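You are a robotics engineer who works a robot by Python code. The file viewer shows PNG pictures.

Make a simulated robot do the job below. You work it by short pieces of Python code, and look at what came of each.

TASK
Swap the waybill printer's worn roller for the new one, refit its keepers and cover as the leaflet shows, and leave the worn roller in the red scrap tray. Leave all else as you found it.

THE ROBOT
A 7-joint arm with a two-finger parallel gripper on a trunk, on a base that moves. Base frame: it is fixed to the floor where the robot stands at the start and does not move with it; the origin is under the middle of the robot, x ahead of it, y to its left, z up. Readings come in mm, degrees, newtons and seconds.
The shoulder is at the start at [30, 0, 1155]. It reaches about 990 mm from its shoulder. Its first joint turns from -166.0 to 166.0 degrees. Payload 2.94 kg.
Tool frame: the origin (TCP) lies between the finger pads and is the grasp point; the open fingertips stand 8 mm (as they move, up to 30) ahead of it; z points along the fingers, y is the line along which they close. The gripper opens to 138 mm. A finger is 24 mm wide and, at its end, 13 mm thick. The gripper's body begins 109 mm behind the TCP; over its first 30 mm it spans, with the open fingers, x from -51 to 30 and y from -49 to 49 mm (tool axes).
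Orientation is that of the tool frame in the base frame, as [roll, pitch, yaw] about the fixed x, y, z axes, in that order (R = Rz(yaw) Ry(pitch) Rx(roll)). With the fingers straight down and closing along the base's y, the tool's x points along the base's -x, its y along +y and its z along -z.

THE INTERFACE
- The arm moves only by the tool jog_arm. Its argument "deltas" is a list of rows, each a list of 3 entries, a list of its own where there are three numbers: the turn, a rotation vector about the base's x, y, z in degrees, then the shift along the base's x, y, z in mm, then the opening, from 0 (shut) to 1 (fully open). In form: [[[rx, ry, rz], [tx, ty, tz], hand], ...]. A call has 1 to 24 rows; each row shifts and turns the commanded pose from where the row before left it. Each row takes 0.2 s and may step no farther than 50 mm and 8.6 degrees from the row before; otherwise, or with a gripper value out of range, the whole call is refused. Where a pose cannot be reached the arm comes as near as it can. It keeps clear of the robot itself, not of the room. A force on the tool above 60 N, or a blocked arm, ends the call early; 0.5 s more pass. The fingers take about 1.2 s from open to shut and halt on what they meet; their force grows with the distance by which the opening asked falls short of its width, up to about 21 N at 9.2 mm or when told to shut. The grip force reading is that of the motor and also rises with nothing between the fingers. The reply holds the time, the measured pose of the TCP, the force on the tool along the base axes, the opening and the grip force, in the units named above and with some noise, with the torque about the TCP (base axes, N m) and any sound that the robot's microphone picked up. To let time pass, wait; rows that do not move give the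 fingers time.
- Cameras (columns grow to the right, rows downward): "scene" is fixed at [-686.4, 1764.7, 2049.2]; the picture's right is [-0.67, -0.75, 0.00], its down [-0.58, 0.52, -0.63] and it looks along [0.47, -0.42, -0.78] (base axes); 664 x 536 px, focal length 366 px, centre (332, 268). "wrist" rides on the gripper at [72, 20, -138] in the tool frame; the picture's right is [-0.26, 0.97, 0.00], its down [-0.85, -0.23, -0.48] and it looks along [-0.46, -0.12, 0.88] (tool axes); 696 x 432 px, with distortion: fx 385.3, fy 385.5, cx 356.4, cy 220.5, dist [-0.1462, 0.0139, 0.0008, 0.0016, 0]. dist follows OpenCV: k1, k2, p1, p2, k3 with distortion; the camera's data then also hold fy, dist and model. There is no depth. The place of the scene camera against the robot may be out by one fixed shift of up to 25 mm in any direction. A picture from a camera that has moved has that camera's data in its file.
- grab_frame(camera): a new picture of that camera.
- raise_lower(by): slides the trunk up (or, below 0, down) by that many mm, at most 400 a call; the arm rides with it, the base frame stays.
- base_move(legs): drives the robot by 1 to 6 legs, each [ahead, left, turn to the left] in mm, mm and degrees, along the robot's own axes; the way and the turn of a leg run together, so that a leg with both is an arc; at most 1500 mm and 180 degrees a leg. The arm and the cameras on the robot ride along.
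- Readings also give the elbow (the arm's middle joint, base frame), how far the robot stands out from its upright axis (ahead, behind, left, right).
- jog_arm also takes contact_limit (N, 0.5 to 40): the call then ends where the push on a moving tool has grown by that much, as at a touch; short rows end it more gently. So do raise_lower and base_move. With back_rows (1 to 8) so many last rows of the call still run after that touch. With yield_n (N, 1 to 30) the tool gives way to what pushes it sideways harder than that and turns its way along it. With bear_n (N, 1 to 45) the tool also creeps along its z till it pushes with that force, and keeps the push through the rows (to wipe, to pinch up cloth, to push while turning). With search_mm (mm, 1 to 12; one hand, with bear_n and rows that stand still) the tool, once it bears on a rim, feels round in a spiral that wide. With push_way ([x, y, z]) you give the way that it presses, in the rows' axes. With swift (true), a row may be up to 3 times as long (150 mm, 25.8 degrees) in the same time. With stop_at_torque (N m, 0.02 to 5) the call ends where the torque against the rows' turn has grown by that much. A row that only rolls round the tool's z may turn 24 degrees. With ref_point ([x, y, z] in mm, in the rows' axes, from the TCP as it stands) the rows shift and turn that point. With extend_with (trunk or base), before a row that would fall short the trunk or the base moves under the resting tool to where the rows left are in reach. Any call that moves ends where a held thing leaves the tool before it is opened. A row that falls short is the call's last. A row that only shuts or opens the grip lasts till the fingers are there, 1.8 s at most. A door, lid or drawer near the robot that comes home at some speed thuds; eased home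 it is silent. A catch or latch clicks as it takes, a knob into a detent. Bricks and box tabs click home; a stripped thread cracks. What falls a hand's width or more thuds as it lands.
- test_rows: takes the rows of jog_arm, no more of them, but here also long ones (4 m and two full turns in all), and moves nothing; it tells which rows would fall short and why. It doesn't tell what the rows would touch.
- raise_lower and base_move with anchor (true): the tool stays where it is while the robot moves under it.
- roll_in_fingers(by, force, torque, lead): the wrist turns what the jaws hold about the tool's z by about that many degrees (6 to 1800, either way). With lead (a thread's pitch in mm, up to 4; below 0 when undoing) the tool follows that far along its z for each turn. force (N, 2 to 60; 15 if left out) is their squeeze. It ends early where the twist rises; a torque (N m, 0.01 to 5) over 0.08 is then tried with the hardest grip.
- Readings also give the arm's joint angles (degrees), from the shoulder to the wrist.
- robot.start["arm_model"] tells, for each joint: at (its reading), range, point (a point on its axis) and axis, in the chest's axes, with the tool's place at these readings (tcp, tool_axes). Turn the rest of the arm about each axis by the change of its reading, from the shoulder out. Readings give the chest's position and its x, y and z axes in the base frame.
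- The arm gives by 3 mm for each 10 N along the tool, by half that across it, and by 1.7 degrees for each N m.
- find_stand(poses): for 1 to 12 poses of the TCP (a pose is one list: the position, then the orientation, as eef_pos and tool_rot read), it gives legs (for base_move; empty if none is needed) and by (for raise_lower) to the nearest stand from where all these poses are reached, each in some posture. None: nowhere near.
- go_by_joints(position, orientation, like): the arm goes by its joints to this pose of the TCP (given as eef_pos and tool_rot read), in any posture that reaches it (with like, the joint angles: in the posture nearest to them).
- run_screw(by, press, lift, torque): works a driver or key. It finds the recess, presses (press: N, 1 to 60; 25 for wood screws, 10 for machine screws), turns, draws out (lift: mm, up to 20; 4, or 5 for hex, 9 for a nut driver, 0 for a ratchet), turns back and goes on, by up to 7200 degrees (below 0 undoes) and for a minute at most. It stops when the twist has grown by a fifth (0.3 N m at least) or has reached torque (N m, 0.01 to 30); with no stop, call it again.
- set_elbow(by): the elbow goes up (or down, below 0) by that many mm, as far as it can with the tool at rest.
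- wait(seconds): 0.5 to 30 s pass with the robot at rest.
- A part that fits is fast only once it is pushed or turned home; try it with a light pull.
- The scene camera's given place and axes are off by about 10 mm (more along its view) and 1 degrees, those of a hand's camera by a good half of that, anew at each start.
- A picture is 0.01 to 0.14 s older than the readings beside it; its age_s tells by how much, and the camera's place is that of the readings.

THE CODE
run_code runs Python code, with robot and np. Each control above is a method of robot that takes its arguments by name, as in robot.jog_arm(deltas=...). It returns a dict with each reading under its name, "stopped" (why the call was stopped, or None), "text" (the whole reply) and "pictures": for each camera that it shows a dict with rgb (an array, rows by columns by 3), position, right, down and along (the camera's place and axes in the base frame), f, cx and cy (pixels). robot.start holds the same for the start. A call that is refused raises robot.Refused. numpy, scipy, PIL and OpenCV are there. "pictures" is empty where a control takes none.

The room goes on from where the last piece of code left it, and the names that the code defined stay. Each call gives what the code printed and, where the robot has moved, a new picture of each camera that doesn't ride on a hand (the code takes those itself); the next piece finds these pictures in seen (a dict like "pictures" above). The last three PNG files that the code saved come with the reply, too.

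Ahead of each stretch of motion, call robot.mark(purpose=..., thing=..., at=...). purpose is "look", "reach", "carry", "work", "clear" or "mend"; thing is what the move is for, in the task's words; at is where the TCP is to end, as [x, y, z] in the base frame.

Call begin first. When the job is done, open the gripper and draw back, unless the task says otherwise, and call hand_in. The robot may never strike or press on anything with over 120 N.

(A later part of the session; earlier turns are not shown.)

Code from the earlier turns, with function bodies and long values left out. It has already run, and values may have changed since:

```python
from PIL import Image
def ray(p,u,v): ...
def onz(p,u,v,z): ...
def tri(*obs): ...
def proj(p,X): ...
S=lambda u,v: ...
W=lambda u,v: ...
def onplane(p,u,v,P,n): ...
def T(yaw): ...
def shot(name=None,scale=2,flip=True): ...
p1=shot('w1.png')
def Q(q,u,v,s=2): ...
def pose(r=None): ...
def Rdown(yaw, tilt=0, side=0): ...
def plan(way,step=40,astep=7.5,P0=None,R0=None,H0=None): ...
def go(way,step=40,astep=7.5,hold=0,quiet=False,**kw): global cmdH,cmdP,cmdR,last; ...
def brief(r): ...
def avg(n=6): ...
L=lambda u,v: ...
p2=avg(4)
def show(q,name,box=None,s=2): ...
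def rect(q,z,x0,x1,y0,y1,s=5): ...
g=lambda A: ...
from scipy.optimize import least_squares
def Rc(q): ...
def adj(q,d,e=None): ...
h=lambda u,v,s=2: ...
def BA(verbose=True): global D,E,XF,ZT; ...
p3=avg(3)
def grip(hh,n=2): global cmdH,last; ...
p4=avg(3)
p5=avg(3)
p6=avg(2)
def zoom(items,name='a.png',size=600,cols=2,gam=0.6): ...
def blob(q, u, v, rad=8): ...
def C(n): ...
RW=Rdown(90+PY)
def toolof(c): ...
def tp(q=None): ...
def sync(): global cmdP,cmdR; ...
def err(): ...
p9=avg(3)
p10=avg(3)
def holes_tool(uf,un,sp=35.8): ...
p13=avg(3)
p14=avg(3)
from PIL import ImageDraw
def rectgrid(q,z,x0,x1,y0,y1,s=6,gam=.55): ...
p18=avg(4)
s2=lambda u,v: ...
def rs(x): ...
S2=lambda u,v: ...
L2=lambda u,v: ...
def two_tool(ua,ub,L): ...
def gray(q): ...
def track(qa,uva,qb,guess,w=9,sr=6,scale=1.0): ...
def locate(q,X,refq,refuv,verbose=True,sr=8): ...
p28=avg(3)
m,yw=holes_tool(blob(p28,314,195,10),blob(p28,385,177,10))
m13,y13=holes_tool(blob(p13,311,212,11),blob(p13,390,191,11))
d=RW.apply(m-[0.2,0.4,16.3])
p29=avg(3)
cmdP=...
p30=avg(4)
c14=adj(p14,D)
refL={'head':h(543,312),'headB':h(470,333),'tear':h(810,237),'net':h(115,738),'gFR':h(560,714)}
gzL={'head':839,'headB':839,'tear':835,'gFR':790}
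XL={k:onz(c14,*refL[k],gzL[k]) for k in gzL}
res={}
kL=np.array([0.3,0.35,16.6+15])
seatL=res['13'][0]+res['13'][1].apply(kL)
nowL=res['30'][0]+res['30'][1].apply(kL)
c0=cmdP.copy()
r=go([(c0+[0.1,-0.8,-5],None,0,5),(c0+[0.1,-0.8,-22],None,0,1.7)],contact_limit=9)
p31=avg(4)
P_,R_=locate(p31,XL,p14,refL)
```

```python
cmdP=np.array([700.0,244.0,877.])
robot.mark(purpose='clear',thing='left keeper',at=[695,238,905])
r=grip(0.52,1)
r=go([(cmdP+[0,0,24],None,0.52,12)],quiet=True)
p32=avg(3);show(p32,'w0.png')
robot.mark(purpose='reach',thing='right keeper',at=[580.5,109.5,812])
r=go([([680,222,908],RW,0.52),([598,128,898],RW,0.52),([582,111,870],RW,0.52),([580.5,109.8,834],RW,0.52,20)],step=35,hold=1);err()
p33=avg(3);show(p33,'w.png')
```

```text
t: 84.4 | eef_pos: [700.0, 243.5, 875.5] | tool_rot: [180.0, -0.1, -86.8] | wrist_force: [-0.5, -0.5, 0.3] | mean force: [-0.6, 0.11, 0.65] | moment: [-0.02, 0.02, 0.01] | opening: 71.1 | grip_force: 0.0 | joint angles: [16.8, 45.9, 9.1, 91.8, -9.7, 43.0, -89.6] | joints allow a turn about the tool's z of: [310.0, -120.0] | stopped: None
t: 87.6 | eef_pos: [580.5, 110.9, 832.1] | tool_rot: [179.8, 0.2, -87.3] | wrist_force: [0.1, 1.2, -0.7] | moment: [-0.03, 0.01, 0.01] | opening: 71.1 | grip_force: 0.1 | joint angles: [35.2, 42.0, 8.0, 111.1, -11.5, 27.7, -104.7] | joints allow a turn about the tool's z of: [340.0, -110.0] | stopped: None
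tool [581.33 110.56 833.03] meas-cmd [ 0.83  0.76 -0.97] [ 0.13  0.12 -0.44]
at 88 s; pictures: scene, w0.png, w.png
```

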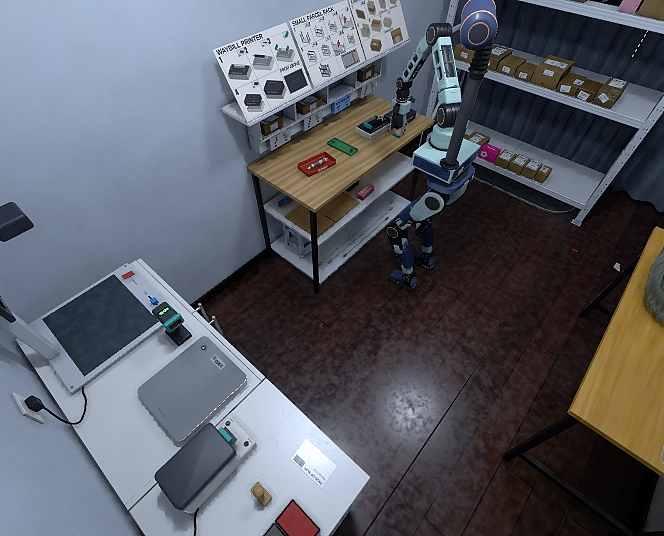

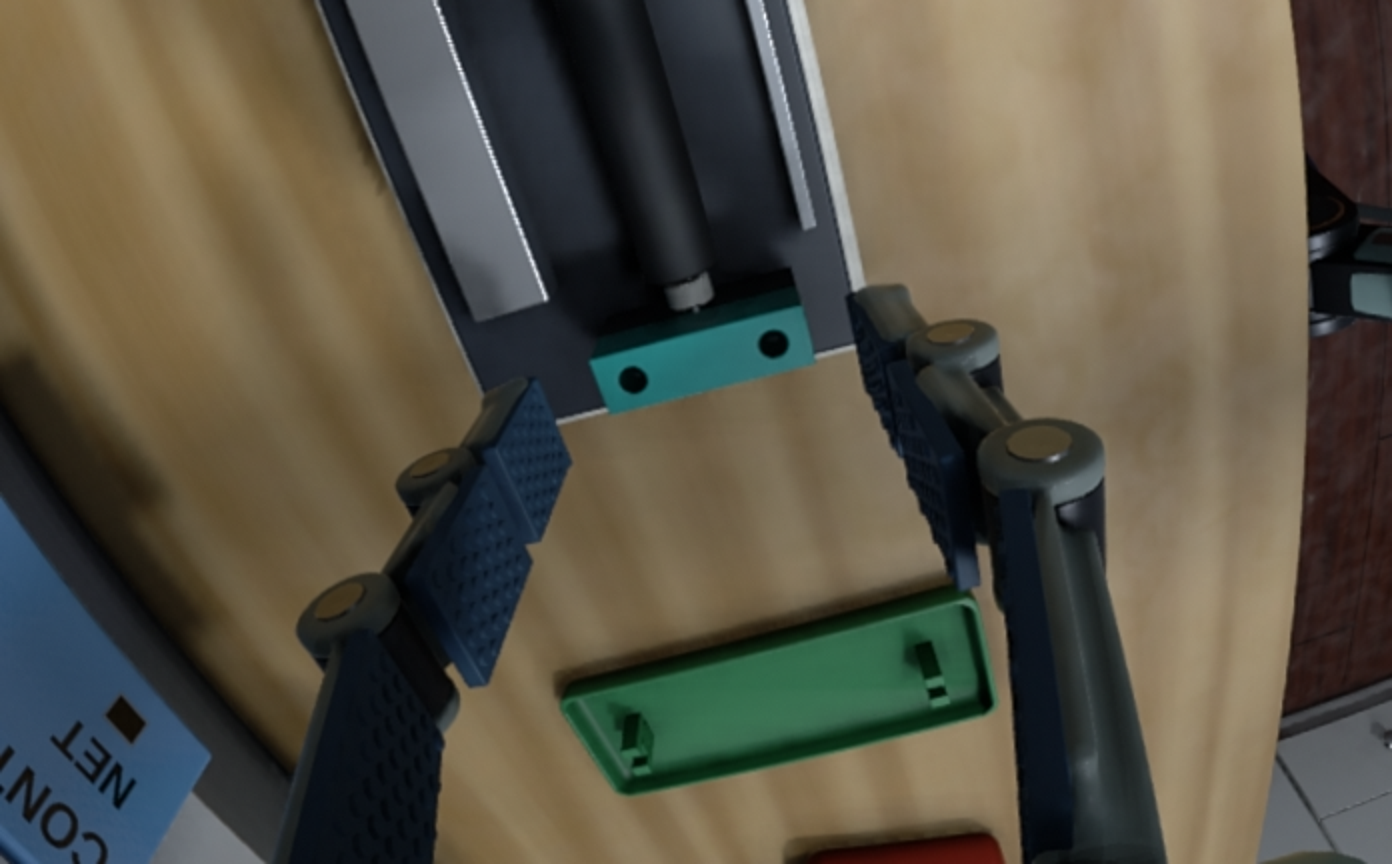

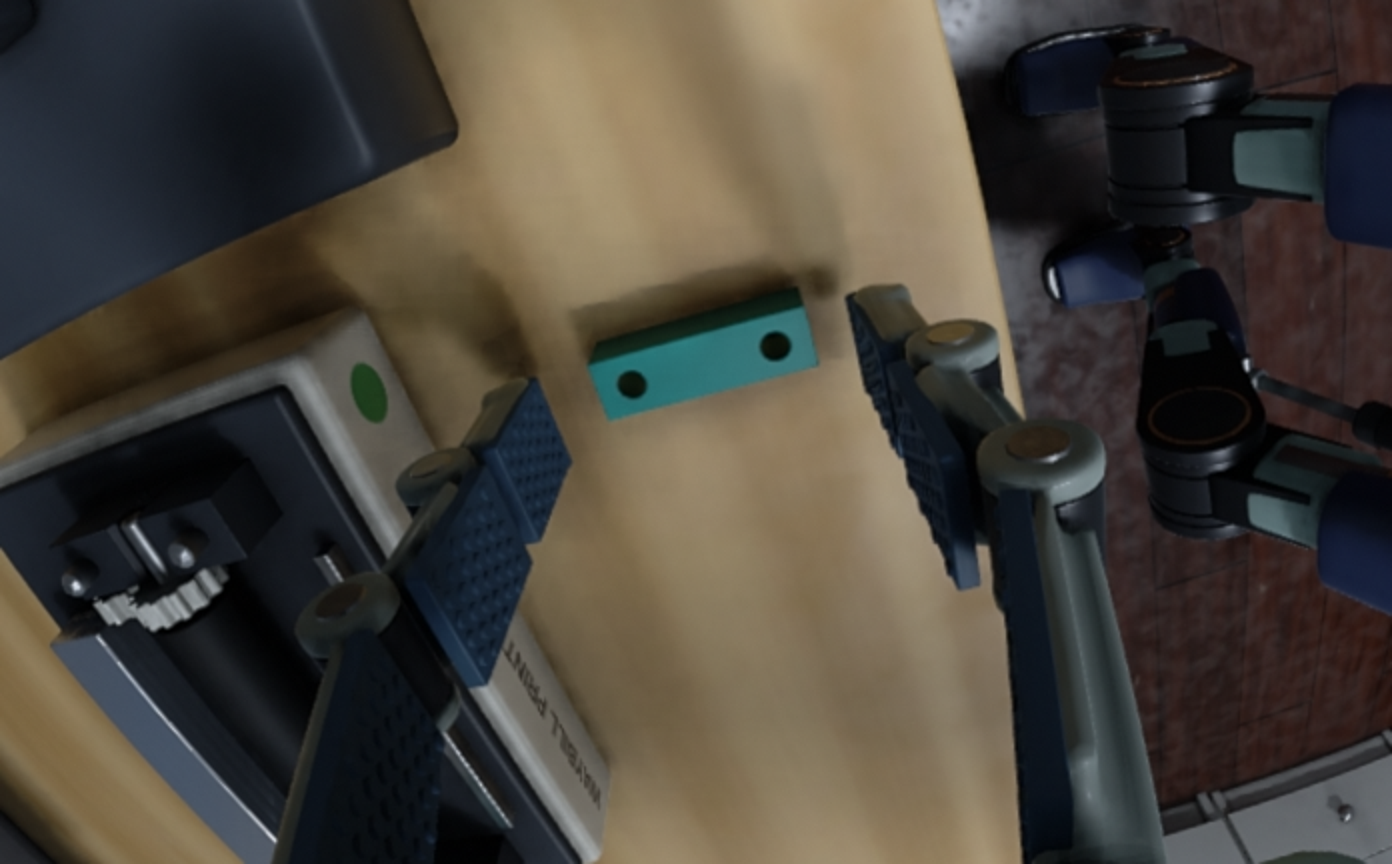

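```python
m,yw=holes_tool(blob(p33,316,192,10),blob(p33,387,173,10));print(m,yw)
d=RW.apply(m-[-0.1,0.4,16.0])
r=go([(cmdP+d,Rdown(93.5),0.5,11)],quiet=True)
r=grip(0,2);err()
p34=avg(3);print(holes_tool(blob(p34,311,213,11),blob(p34,390,193,11)))
if 52<r['opening']<56:
    P_,_=tp();cmdP=(P_+np.array(r['eef_pos']))/2
    robot.mark(purpose='carry',thing='right keeper',at=[708,104.5,876])
    r=go([([582,109,865],None,0,27),([602,108,897],None,0,38),([696,105,902],None,0,32),([707.8,104.0,891],None,0,17)],hold=1);err()
p35=avg(4);show(p35,'w.png')
c10=adj(p10,D)
refR={'head2':h(692,690),'head2B':h(634,701),'tear2':h(895,638),'dFR':h(441,326),'dNR':h(835,216),'LKf':blob(p10,381,383,6),'LKn':blob(p10,435,373,6),'dFL':h(636,745)}
gzR={'head2':839,'head2B':839,'tear2':835,'dFR':826,'dNR':826,'LKf':860,'LKn':860,'dFL':826}
XR={k:onz(c10,*refR[k],gzR[k]) for k in gzR}
for n,q in (('9',p9),('35',p35)):
    res[n]=locate(q,XR,p10,refR);print(n,res[n][0],res[n][1].as_euler('xyz',degrees=True))
m10=holes_tool(blob(p10,311,213,11),blob(p10,390,193,11));m35=holes_tool(blob(p35,311,213,11),blob(p35,390,193,11));print(m10,m35)
seatR=res['9'][0]+res['9'][1].apply(m10[0]+[0,0,15]);nowR=res['35'][0]+res['35'][1].apply(m35[0]+[0,0,15]);print(seatR,nowR,seatR-nowR,(res['9'][1]*res['35'][1].inv()).as_rotvec(degrees=True))
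```

```text
[ 0.86  0.31 36.06] -0.6847417060501194
t: 89.8 | eef_pos: [580.1, 109.0, 811.0] | tool_rot: [179.9, 0.2, -86.8] | wrist_force: [-0.8, 0.0, -0.4] | mean force: [-0.11, 0.17, 0.21] | moment: [0.0, 0.05, -0.03] | opening: 53.8 | grip_force: 21.2 | joint angles: [34.9, 44.8, 7.5, 110.7, -12.3, 25.4, -104.6] | joints allow a turn about the tool's z of: [340.0, -110.0] | stopped: None
tool [579.18 110.06 811.98] meas-cmd [-1.47  1.21 -1.96] [ 0.24  0.09 -0.35]
(array([ 0.53,  0.32, 15.05]), np.float64(-0.16545188448111914))
t: 91.8 | eef_pos: [706.7, 102.1, 896.0] | tool_rot: [179.9, 0.2, -86.8] | wrist_force: [0.6, -1.0, 0.0] | moment: [0.0, 0.01, -0.01] | opening: 53.8 | grip_force: 20.3 | joint angles: [30.7, 48.2, 9.4, 83.0, -9.2, 49.7, -104.7] | joints allow a turn about the tool's z of: [320.0, -90.0] | stopped: None
tool [706.63 104.11 896.34] meas-cmd [-1.17  0.11  5.34] [ 0.29  0.09 -0.24]
['head2', 'head2B', 'tear2', 'dFR', 'dNR', 'LKf', 'LKn', 'dFL'] [ 0.1 -0.2 -0.5 -0.1  0.2  0.3 -0.2  0.2  0.1  0.   0.1 -0.1 -0.  -0.1
  0.  -0.1] [-0.12  0.02  0.   -0.33 -0.8  -0.86]
9 [709.13 103.7  875.37] [-179.71   -0.06  -86.51]
['head2', 'head2B', 'tear2', 'dFR', 'dNR', 'LKf', 'LKn', 'dFL'] [-0.1 -0.2  0.1  0.  -0.  -0.  -0.1  0.   0.2  0.1 -0.   0.  -0.   0.1
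 -0.  -0.1] [-0.06  0.01 -0.07  2.34 -0.97 -0.86]
35 [709.03 102.99 895.41] [179.91   0.24 -86.81]
(array([ 0.03,  0.41, 14.93]), np.float64(0.30227916244290587)) (array([ 0.9 ,  0.56, 14.26]), np.float64(-0.16914785739460797))
[708.87 103.62 845.44] [708.47 102.18 866.15] [  0.4    1.44 -20.71] [-0.27 -0.39  0.3 ]
at 92 s; pictures: scene, w.png
```

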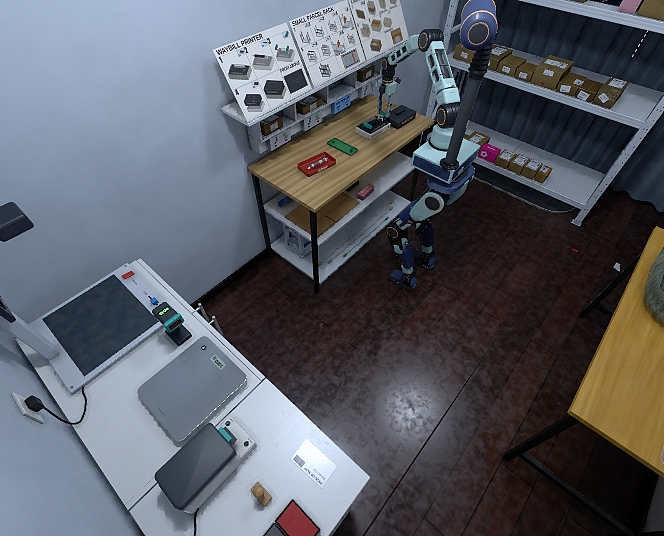

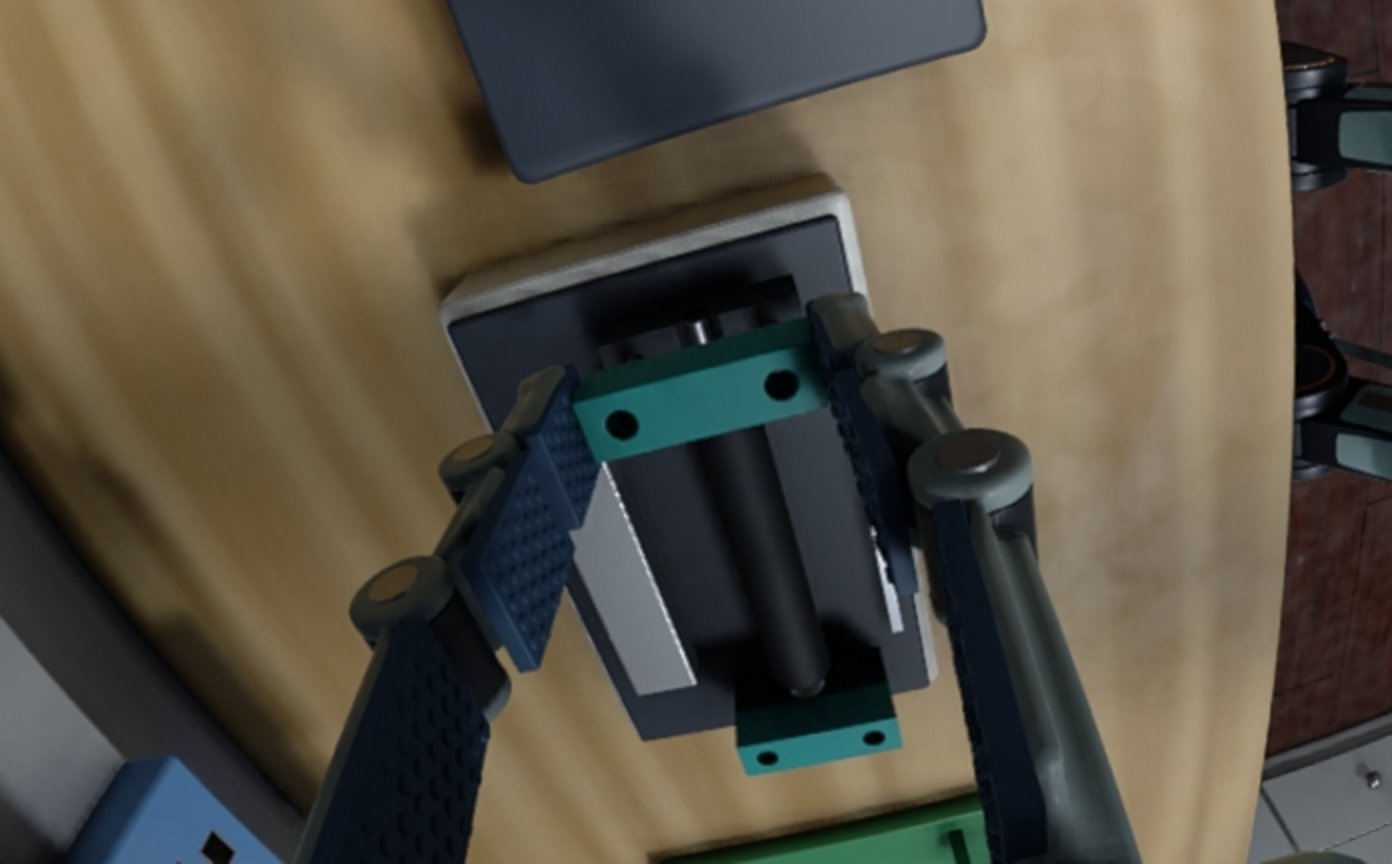

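```python
robot.mark(purpose='work',thing='right keeper',at=[708.8,104.5,875])
c0=cmdP.copy()
r=go([(c0+[0.2,1.3,-5],None,0,5),(c0+[0.2,1.3,-27],None,0,1.7)],contact_limit=9);err()
p36=avg(4);show(p36,'w.png')
P_,R_=locate(p36,XR,p10,refR);m36=holes_tool(blob(p36,311,213,11),blob(p36,390,193,11));print(P_+R_.apply(m35[0]+[0,0,15])-seatR,m36)
```

```text
t: 95.0 | eef_pos: [707.7, 103.2, 875.1] | tool_rot: [179.8, 0.1, -86.8] | wrist_force: [-2.0, -1.7, 2.7] | moment: [-0.04, 0.02, 0.01] | opening: 53.8 | grip_force: 20.9 | joint angles: [30.4, 50.3, 9.2, 82.9, -9.6, 47.8, -104.3] | joints allow a turn about the tool's z of: [320.0, -100.0] | heard: snap | stopped in row 14: the force on the tool changed by as much as was asked; the commanded pose now lies on the row's line, as far along as the tool got | stopped: stopped in row 14: the force on the tool changed by as much as was asked; the commanded pose now lies on the row's line, as far along as the tool got
tool [708.02 104.79 875.87] meas-cmd [0.32 1.59 0.77] [-0.01 -0.06 -0.03]
['head2', 'head2B', 'tear2', 'dFR', 'dNR', 'LKf', 'LKn', 'dFL'] [ 0.1 -0.1 -0.5 -0.1  0.2  0.2 -0.1  0.2  0.1  0.  -0.  -0.  -0.1 -0.1
  0.1 -0.1] [-0.06  0.02 -0.02  1.33 -0.18 -0.55]
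[-0.13 -0.08  0.53] (array([ 0.9 ,  0.57, 14.28]), np.float64(-0.2333323195650234))
at 95 s; pictures: scene, w.png
```

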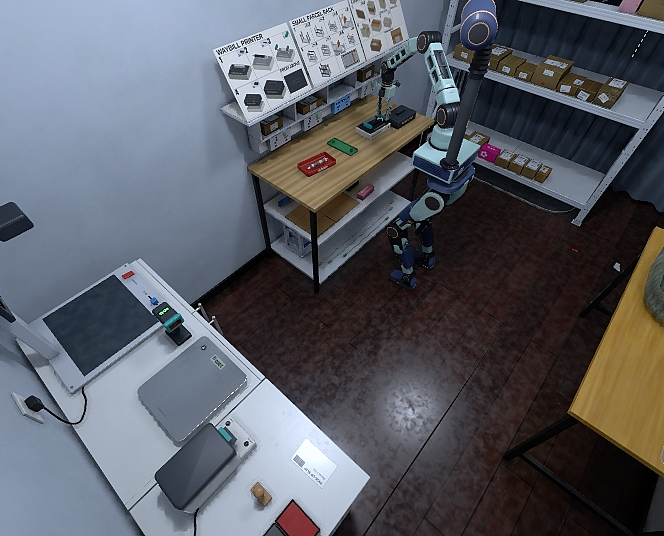

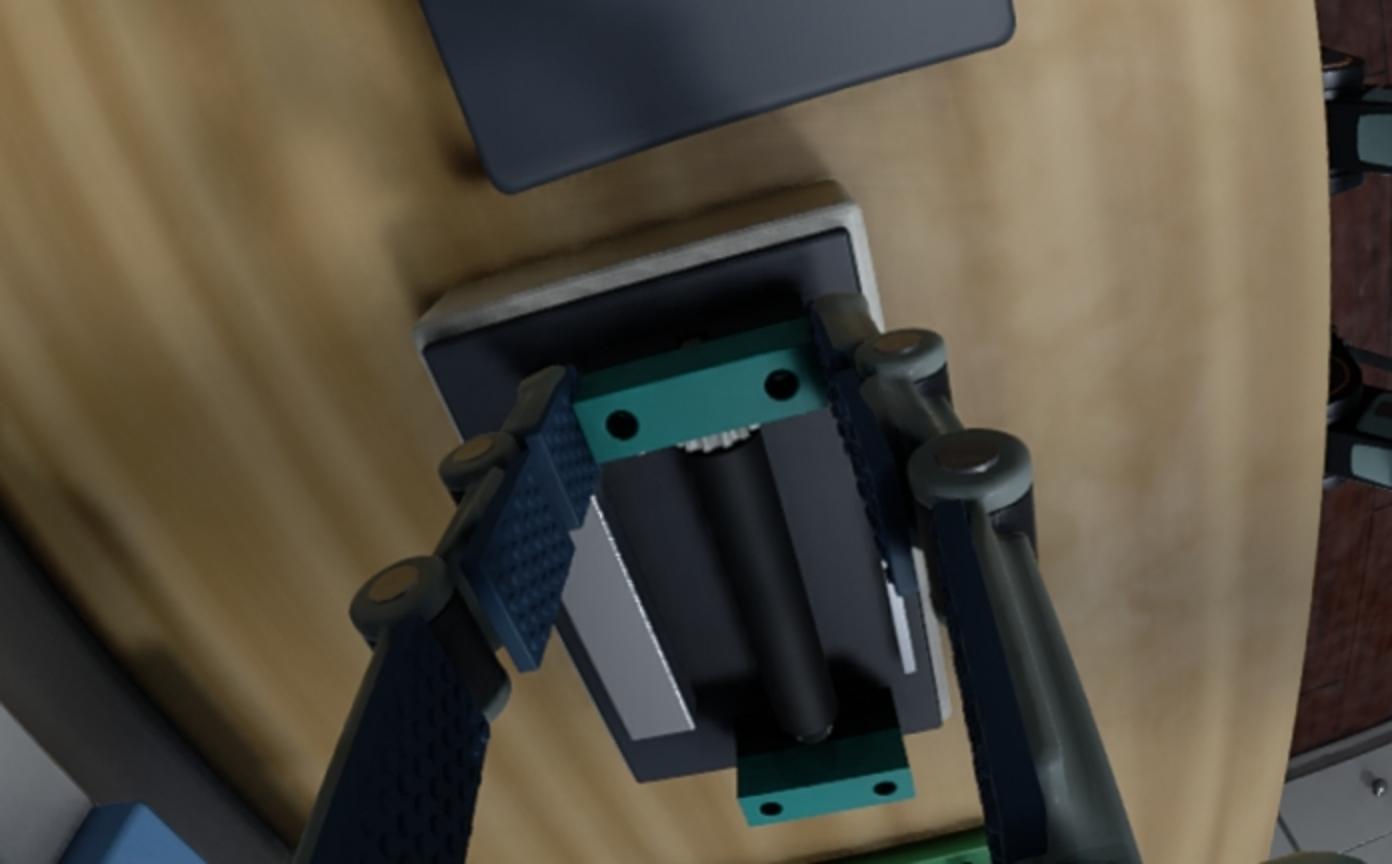

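```python
c6=C('p6');c36=adj(p36,D);c33=adj(p33,D);c11=C('p11');c8=C('p8');c7=C('p7');c5=adj(p5,D);c4=adj(p4,D);c3=C('p3');c2=C('p2')
print('NL top',tri(Q(c6,982,579),Q(c8,1002,45),Q(c36,1018,41),Q(c33,368,168)))
print('FL top',tri(Q(c7,517,97),Q(c8,501,201),Q(c36,503,197)))
print('NL bottom',tri(Q(c33,459,140),Q(c11,434,153)),onz(*Q(c33,459,140),780))
for z in (825,828,831): print(z,onz(*Q(c6,311,62),z),onz(*Q(c6,982,579),z),onz(*Q(c8,501,201),z))
for z in (866,869,872): print(z,onz(*Q(c3,301,41),z),onz(*Q(c3,594,683),z),onz(*Q(c2,353,70),z),onz(*Q(c2,574,577),z),onz(*Q(c2,893,505),z))
zoom([(p4,345,185,190),(p6,345,185,190),(p33,60,50,120),(p1,290,315,110)],'b.png',size=700,gam=.45)
```

```text
NL top (array([625.07,  46.24, 830.86]), array([1.01, 0.84, 0.8 , 1.17]))
FL top (array([745.64,  56.75, 827.21]), array([0.02, 0.15, 0.15]))
NL bottom (array([636.44,  48.01, 749.63]), array([0.04, 0.04])) [625.76  47.   780.  ]
825 [ 761.61 -131.65  825.  ] [622.83  50.7  825.  ] [746.48  57.12 825.  ]
828 [ 760.1  -131.35  828.  ] [623.59  48.01 828.  ] [745.51  56.74 828.  ]
831 [ 758.59 -131.04  831.  ] [624.36  45.33 831.  ] [744.54  56.36 831.  ]
866 [786.26  84.44 866.  ] [777.49 276.12 866.  ] [786.26  84.41 866.  ] [776.32 274.68 866.  ] [652.3  267.18 866.  ]
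869 [784.73  84.84 869.  ] [776.11 273.17 869.  ] [784.89  84.65 869.  ] [775.07 272.47 869.  ] [652.65 265.06 869.  ]
872 [783.2   85.24 872.  ] [774.74 270.21 872.  ] [783.51  84.89 872.  ] [773.82 270.26 872.  ] [653.   262.95 872.  ]
0 origin 250 90 scale 3.6842105263157894
1 origin 250 90 scale 3.6842105263157894
2 origin 0 -10 scale 5.833333333333333
3 origin 235 260 scale 6.363636363636363
at 95 s; pictures: b.png
```

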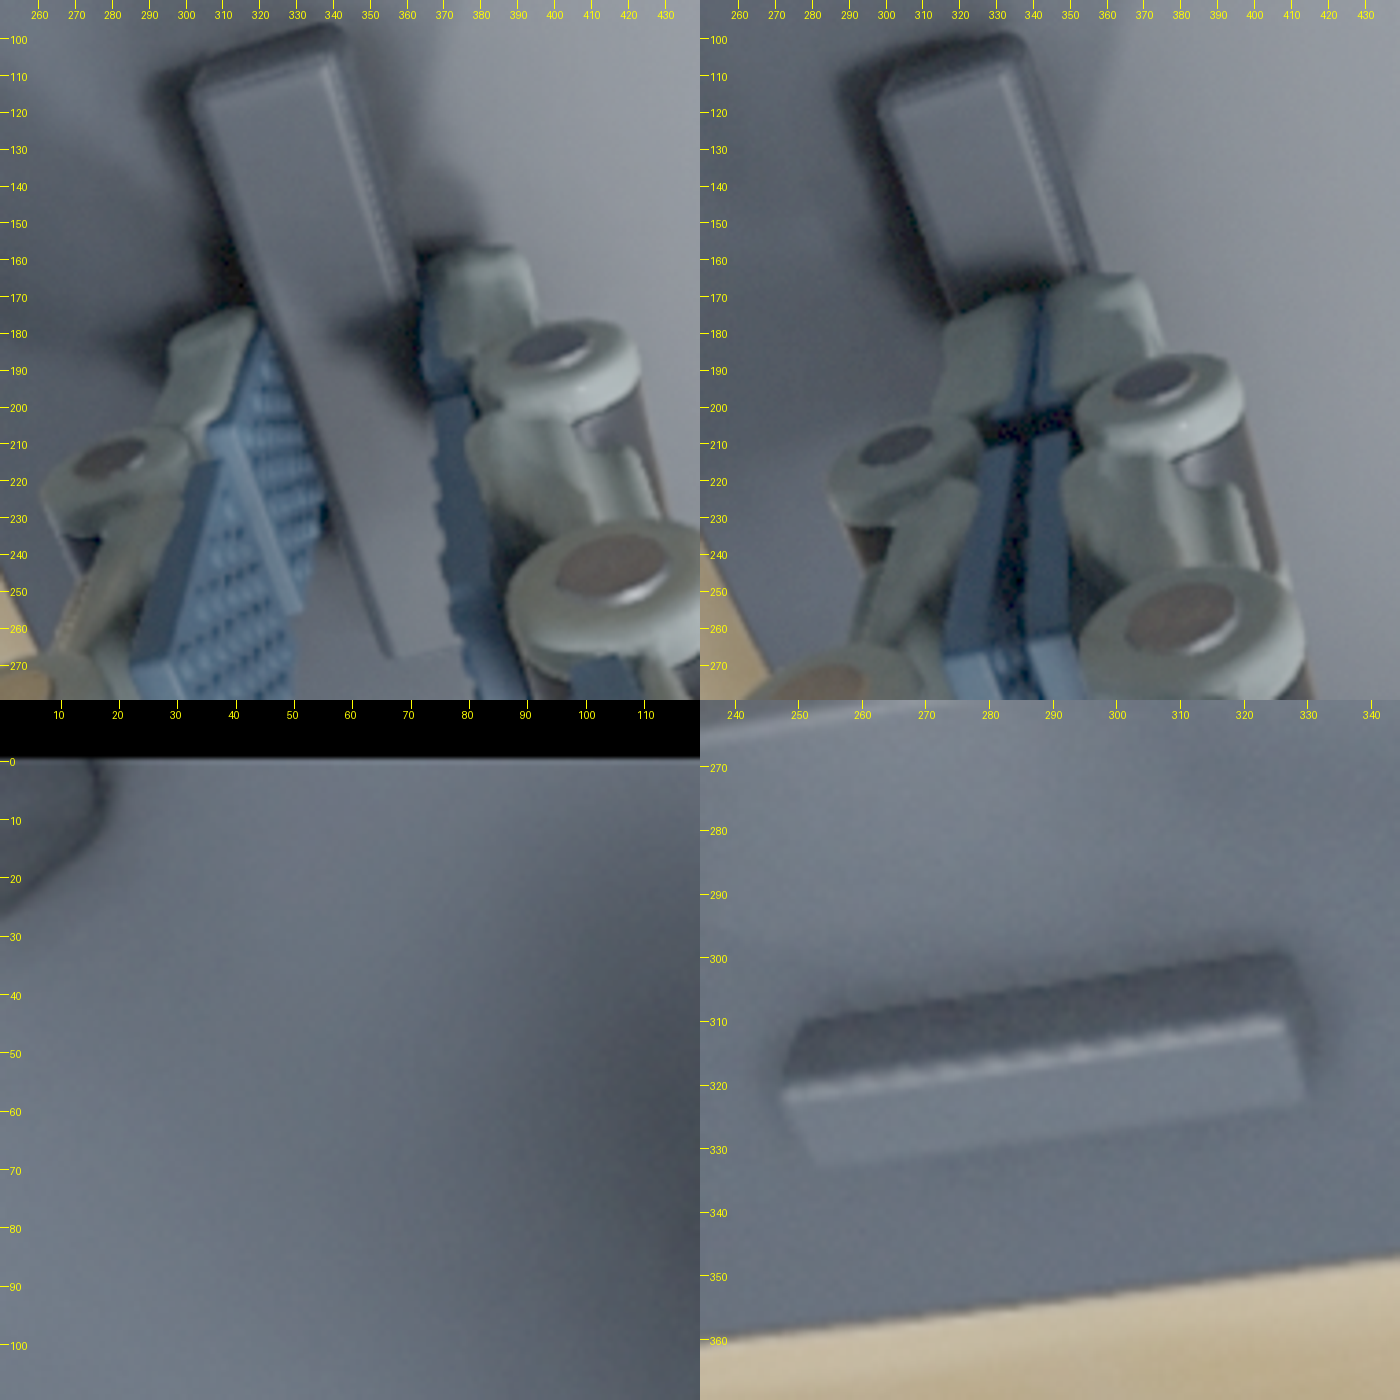

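```python
cmdP=np.array([708.3,104.2,875.4])
robot.mark(purpose='clear',thing='right keeper',at=[707,100,903])
r=grip(0.52,1)
r=go([(cmdP+[0,0,25],None,0.52,13)],quiet=True)
p37=avg(3);show(p37,'w0.png')
RC=Rdown(94.4)
robot.mark(purpose='reach',thing='cover',at=[692,-42,860.5])
r=go([([705,75,906],RW,0.48),([694,-28,900],RC,0.3),([692,-42,884],RC,0.28)],step=35,hold=1);err()
p38=avg(4);show(p38,'w.png')
```

```text
t: 95.5 | eef_pos: [709.0, 105.9, 873.9] | tool_rot: [179.8, 0.1, -86.8] | wrist_force: [-0.1, 0.6, 0.3] | mean force: [-0.66, -0.41, 0.64] | moment: [0.01, 0.02, 0.01] | opening: 71.1 | grip_force: 0.0 | joint angles: [30.2, 50.4, 9.2, 82.7, -9.6, 47.8, -104.1] | joints allow a turn about the tool's z of: [320.0, -100.0] | stopped: None
t: 98.1 | eef_pos: [696.0, -40.3, 882.8] | tool_rot: [-179.9, 0.2, -85.3] | wrist_force: [0.1, 0.0, -0.5] | moment: [0.03, -0.02, 0.05] | opening: 38.3 | grip_force: 0.1 | joint angles: [43.3, 56.4, 10.2, 68.9, -10.0, 55.5, -119.5] | joints allow a turn about the tool's z of: [330.0, -70.0] | stopped: None
tool [696.81 -38.81 883.86] meas-cmd [ 4.81  3.19 -0.14] [ 0.26 -0.1   0.18]
at 98 s; pictures: scene, w0.png, w.png
```

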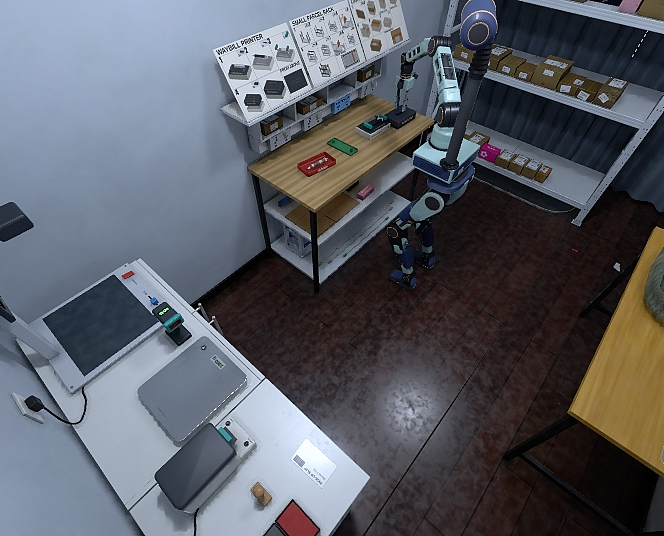

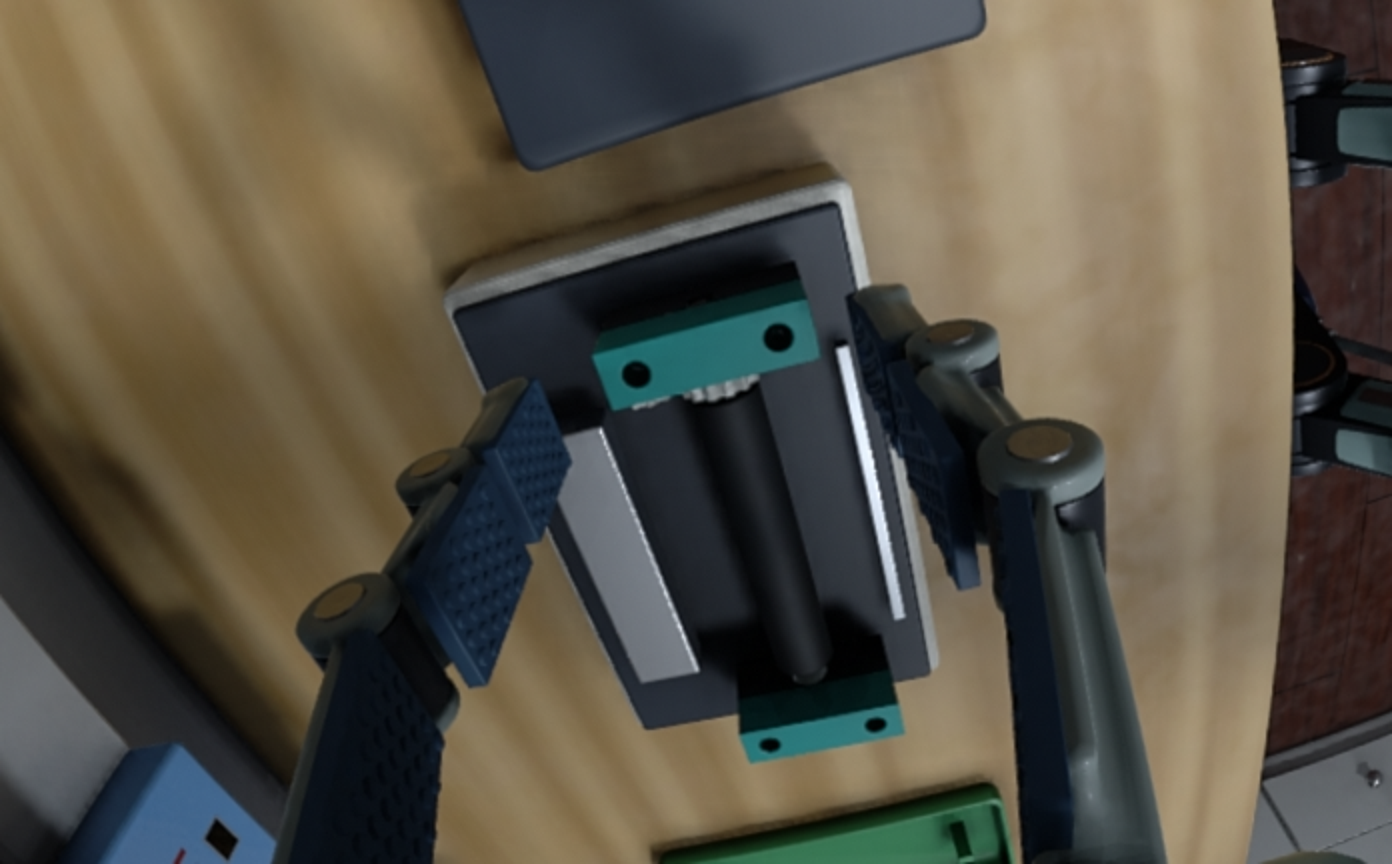

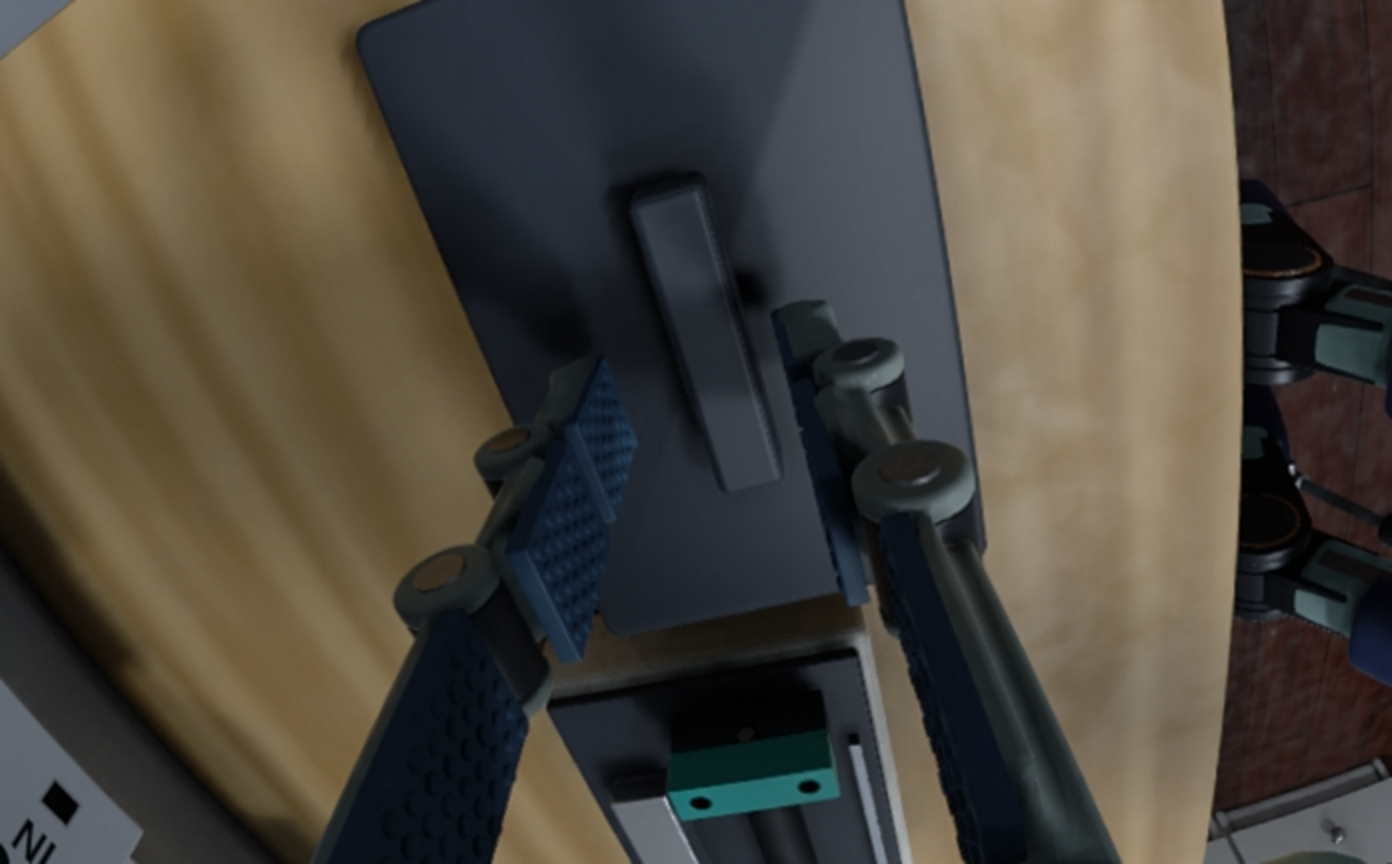

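```python
from scipy.ndimage import map_coordinates,gaussian_filter
def fitcover(q,cam,x0,dims=None,zfix=None,dbg=None,rots=False):
    # x0: cx,cy,z,yaw in cam's world frame (z up or tool frame) ; outline by wood (warm) vs cover (cool)
    I=q['rgb'].astype(float);F=(I[...,0]-I[...,2])/(I[...,0]+I[...,2]+10)
    Lum=I[...,0]
    x=np.array(list(x0)+([122,188] if dims is None else list(dims)),float)
    def pts(x):
        a=np.radians(x[3]);u=np.array([np.cos(a),np.sin(a),0]);v=np.array([-np.sin(a),np.cos(a),0]);c=x[:3];P=[];N=[]
        for s in (1,-1):
            for t in np.linspace(-.45,.45,40): P.append(c+s*u*x[4]/2+v*t*x[5]);N.append(s*u)
            for t in np.linspace(-.42,.42,26): P.append(c+s*v*x[5]/2+u*t*x[4]);N.append(s*v)
        return np.array(P),np.array(N)
    for it,sr in enumerate((10,4,3)):
        P,N=pts(x);uv=proj(cam,P);n=proj(cam,P+N)-uv;n/=np.linalg.norm(n,axis=1)[:,None]
        t=np.arange(-sr-3,sr+3.01,.25);ob=[];idx=[]
        for i in range(len(P)):
            s=uv[i]+t[:,None]*n[i]
            if s.min()<0 or s[:,0].max()>695 or s[:,1].max()>431: continue
            f=map_coordinates(F,[s[:,1],s[:,0]],order=1);l=map_coordinates(Lum,[s[:,1],s[:,0]],order=1)
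            if not(f[-6:].mean()>0.15 and -0.25<f[:6].mean()<-0.02): continue
            gr=np.gradient(gaussian_filter(l,2));k=gr.argmax()
            if 4<k<len(t)-5: ob.append(s[k]);idx.append(i)
        ob=np.array(ob)
        free=[0,1,3]+([2] if zfix is None else [])+([4,5] if dims is None else [])
        def rs(y):
            xx=x.copy();xx[free]=y;return ((proj(cam,pts(xx)[0][idx])-ob)*n[idx]).sum(1)
        s=least_squares(rs,x[free],loss='cauchy',f_scale=.5);x[free]=s.x
    if dbg: 
        J=Image.fromarray(g(q['rgb'])).resize((1392,864));d=ImageDraw.Draw(J)
        for o in ob: d.ellipse([o[0]*2-1,o[1]*2-1,o[0]*2+3,o[1]*2+3],fill='red')
        J.save(dbg)
    return x,len(ob),np.median(np.abs(s.fun))
print(fitcover(p2,C('p2'),[718.5,175,869,3],zfix=1))
print(fitcover(p3,C('p3'),[718.5,175,869,3],zfix=1))
c38=adj(p38,D)
print(fitcover(p38,c38,[692,-42,828.5,4.4],zfix=1,dbg='a.png'))
print(fitcover(p6,C('p6'),[692,-42,828.5,4.4],zfix=1))
```

```text
(array([719.3 , 174.78, 869.  ,   3.21, 123.09, 188.95]), 87, np.float64(0.021808439738104125))
(array([719.97, 171.79, 869.  ,   3.19, 122.09, 196.31]), 56, np.float64(0.07031950294324213))
(array([693.96, -43.12, 828.5 ,   4.54, 123.54, 187.58]), 41, np.float64(0.08101866522046168))
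(array([692.43, -41.93, 828.5 ,   4.37, 123.04, 189.03]), 44, np.float64(0.010936845885383295))
at 98 s; pictures: a.png
```

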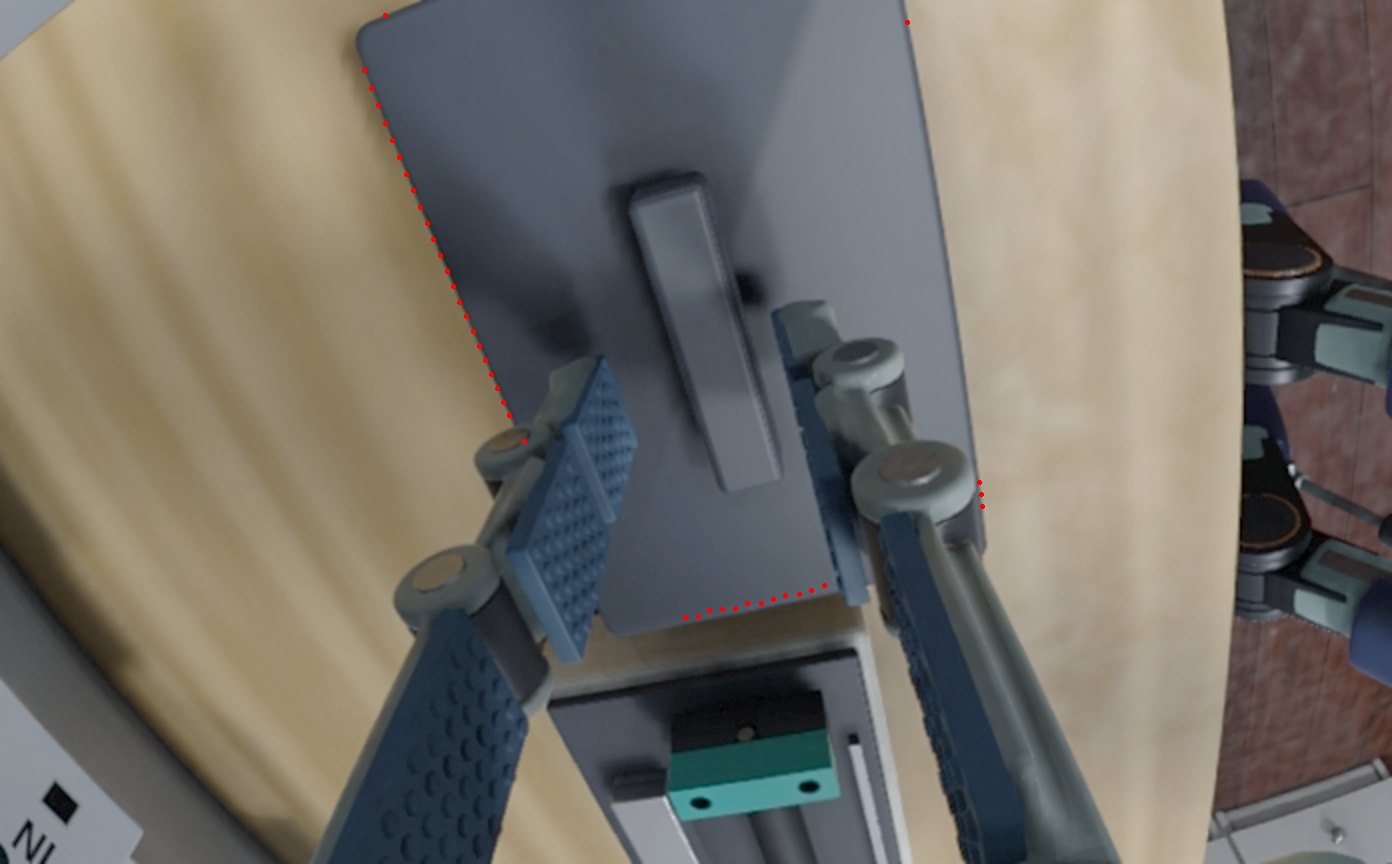

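```python
def fitcover(q,cam,x0,dims=(123.1,189),dbg=None):
    I=q['rgb'].astype(float);F=(I[...,0]-I[...,2])/(I[...,0]+I[...,2]+10);G_=I[...,0]-0.75*I[...,2]
    x=np.array(list(x0)+list(dims),float)
    def pts(x):
        a=np.radians(x[3]);u=np.array([np.cos(a),np.sin(a),0]);v=np.array([-np.sin(a),np.cos(a),0]);c=x[:3];P=[];N=[]
        for s in (1,-1):
            for t in np.linspace(-.46,.46,50): P.append(c+s*u*x[4]/2+v*t*x[5]);N.append(s*u)
            for t in np.linspace(-.44,.44,50): P.append(c+s*v*x[5]/2+u*t*x[4]);N.append(s*v)
        return np.array(P),np.array(N)
    for it,sr in enumerate((8,3,1.5)):
        P,N=pts(x);uv=proj(cam,P);n=proj(cam,P+N)-uv;n/=np.linalg.norm(n,axis=1)[:,None]
        t=np.arange(-sr-2,sr+2.01,.125);ob=[];idx=[]
        for i in range(len(P)):
            s=uv[i]+t[:,None]*n[i]
            if s.min()<0 or s[:,0].max()>695 or s[:,1].max()>431: continue
            f=map_coordinates(F,[s[:,1],s[:,0]],order=1);l=map_coordinates(G_,[s[:,1],s[:,0]],order=1)
            if not(f[-6:].mean()>0.08 and -0.25<f[:6].mean()<0.0): continue
            gr=np.gradient(gaussian_filter(l,5));k=gr.argmax()
            if 4<k<len(t)-5: ob.append(s[k]);idx.append(i)
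        ob=np.array(ob)
        def rs(y):
            xx=x.copy();xx[:4]=y;return ((proj(cam,pts(xx)[0][idx])-ob)*n[idx]).sum(1)
        s=least_squares(rs,x[:4],loss='cauchy',f_scale=.4);x[:4]=s.x
    if dbg: 
        J=Image.fromarray(g(q['rgb'])).resize((1392,864));d=ImageDraw.Draw(J)
        for o in ob: d.ellipse([o[0]*2-1,o[1]*2-1,o[0]*2+3,o[1]*2+3],fill='red')
        J.save(dbg)
    return x[:4],len(ob),np.median(np.abs(s.fun))
for n,q,x0 in (('p2',p2,[719,175,869,3.2]),('p3',p3,[719,175,869,3.2]),('p4',p4,[719,175,869,3.2]),('p5',p5,[719,175,884,3.2]),('p6',p6,[692.5,-42,828.5,4.4]),('p38',p38,[693.5,-42,828.5,4.4])):
    c=adj(q,D);x,k,e=fitcover(q,c,x0,dbg='a.png' if n=='p38' else None);P_,R_=toolof(c)
    print(n,x,k,round(e,2),'in tool',R_.inv().apply(x[:3]-P_),'tool',P_,R_.as_euler('xyz',degrees=True))
```

```text
p2 [719.2  174.05 868.42   3.26] 153 0.01 in tool [  0.28 -19.16  96.87] tool [700.1  172.87 965.3 ] [179.99   0.24 -86.82]
p3 [720.01 176.02 867.99   3.03] 113 0.14 in tool [ 2.21 -0.44 36.13] tool [719.58 177.96 904.14] [179.83   0.39 -87.04]
p4 [719.66 175.93 867.9    3.03] 119 0.11 in tool [ 2.45 -0.08 36.2 ] tool [719.62 178.14 904.11] [179.77   0.39 -87.03]
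p5 [718.14 174.34 885.96   3.17] 119 0.12 in tool [ 2.5  -0.07 36.2 ] tool [718.1  176.62 922.17] [179.76   0.36 -86.87]
p6 [692.61 -42.   828.43   4.37] 112 0.01 in tool [ 0.58 -2.99 46.32] tool [689.86 -42.   874.77] [179.7    0.53 -86.89]
p38 [693.71 -41.47 829.53   4.42] 111 0.12 in tool [ 2.65  3.41 54.32] tool [696.81 -38.81 883.86] [-179.88    0.25  -85.42]
at 98 s; pictures: a.png
```

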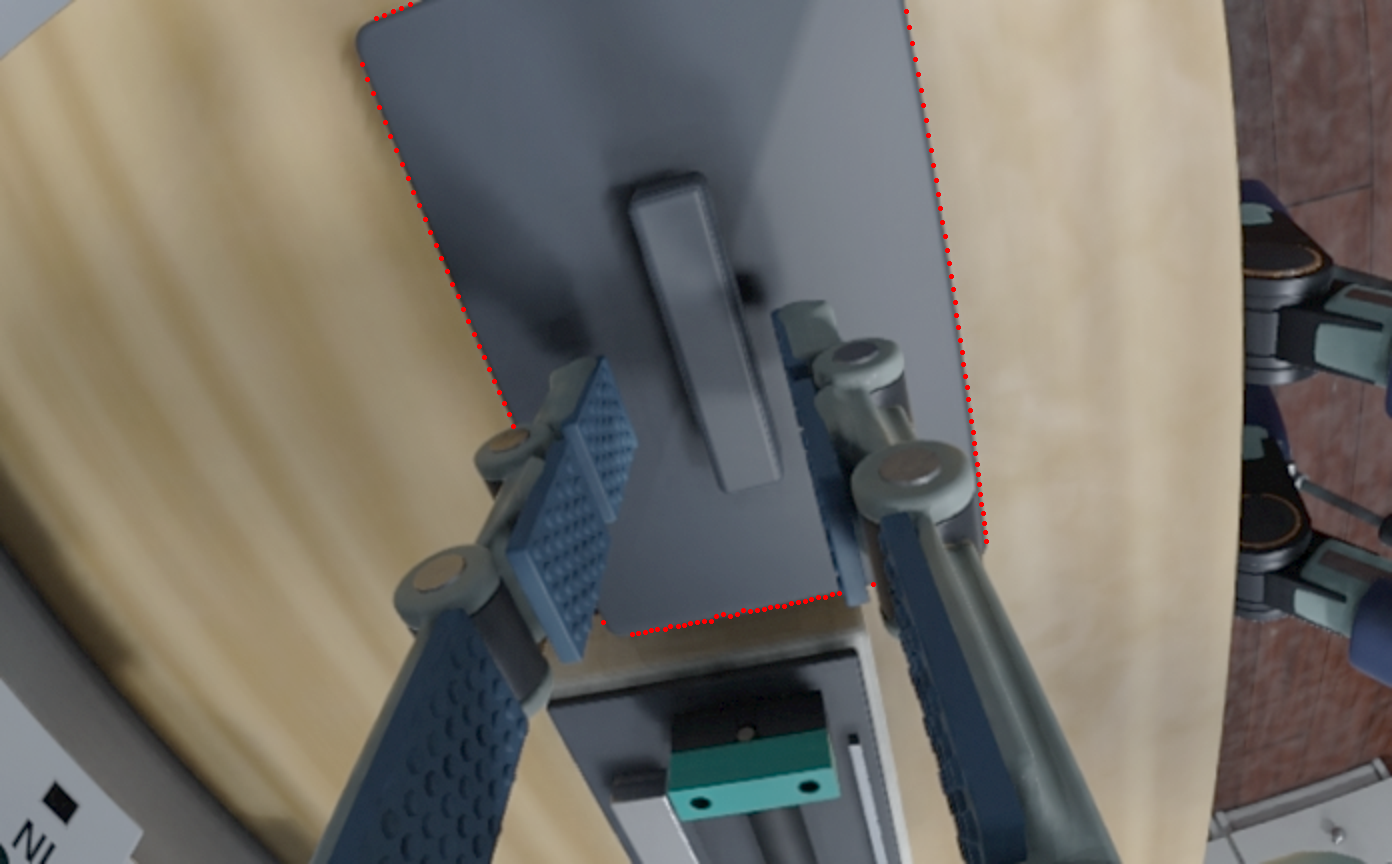

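```python
d=RC.apply([2.3,3.4,21.3]);c0=cmdP.copy()
r=go([(c0+d*[1,1,.45],None,0.28,11),(c0+d,None,0.27,6)],quiet=True)
r=grip(0,2);err()
p39=avg(3)
def intool(q,guess):
    c=adj(q,D);P_,R_=toolof(c);g0=P_+R_.apply(guess);x,k,e=fitcover(q,c,[*g0,R_.as_euler('xyz',degrees=True)[2]+90])
    print('cover',x,k,round(e,2),'in tool',R_.inv().apply(x[:3]-P_),'rel yaw',x[3]-R_.as_euler('xyz',degrees=True)[2]-90);return x,R_.inv().apply(x[:3]-P_)
intool(p39,[0,0,33])
if 16<r['opening']<20:
    P_,_=tp();cmdP=(P_+np.array(r['eef_pos']))/2
    robot.mark(purpose='carry',thing='cover',at=[719.3,175,901.5])
    r=go([(cmdP+[0,0,20],None,0,7)],hold=1);err()
p40=avg(3);show(p40,'w.png');intool(p40,[0,0,33])
```

```text
t: 100.3 | eef_pos: [690.3, -43.1, 860.3] | tool_rot: [-179.9, 0.0, -85.5] | wrist_force: [0.4, 0.4, 0.4] | mean force: [-0.03, -0.22, 0.14] | moment: [-0.07, 0.04, -0.05] | opening: 18.0 | grip_force: 20.9 | joint angles: [43.7, 57.9, 9.9, 70.1, -10.4, 52.7, -119.6] | joints allow a turn about the tool's z of: [330.0, -70.0] | stopped: None
tool [691.24 -42.74 861.16] meas-cmd [ 2.45  1.81 -1.54] [ 0.17 -0.14  0.07]
cover [691.3  -43.11 829.12   4.34] 121 0.14 in tool [ 0.46  0.05 32.04] rel yaw -0.13133293555725345
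t: 101.5 | eef_pos: [689.6, -42.4, 883.0] | tool_rot: [-179.9, 0.0, -85.5] | wrist_force: [0.6, -0.1, -1.2] | moment: [0.0, 0.0, 0.0] | opening: 18.0 | grip_force: 20.8 | joint angles: [43.9, 55.7, 10.2, 70.5, -10.2, 54.5, -119.7] | joints allow a turn about the tool's z of: [330.0, -70.0] | stopped: None
tool [689.71 -41.25 883.5 ] meas-cmd [-1.06  1.67  2.77] [ 0.13 -0.15  0.11]
cover [689.8  -41.76 851.39   4.39] 91 0.09 in tool [ 0.58  0.04 32.11] rel yaw -0.11688018455973292
at 102 s; pictures: scene, w.png
```

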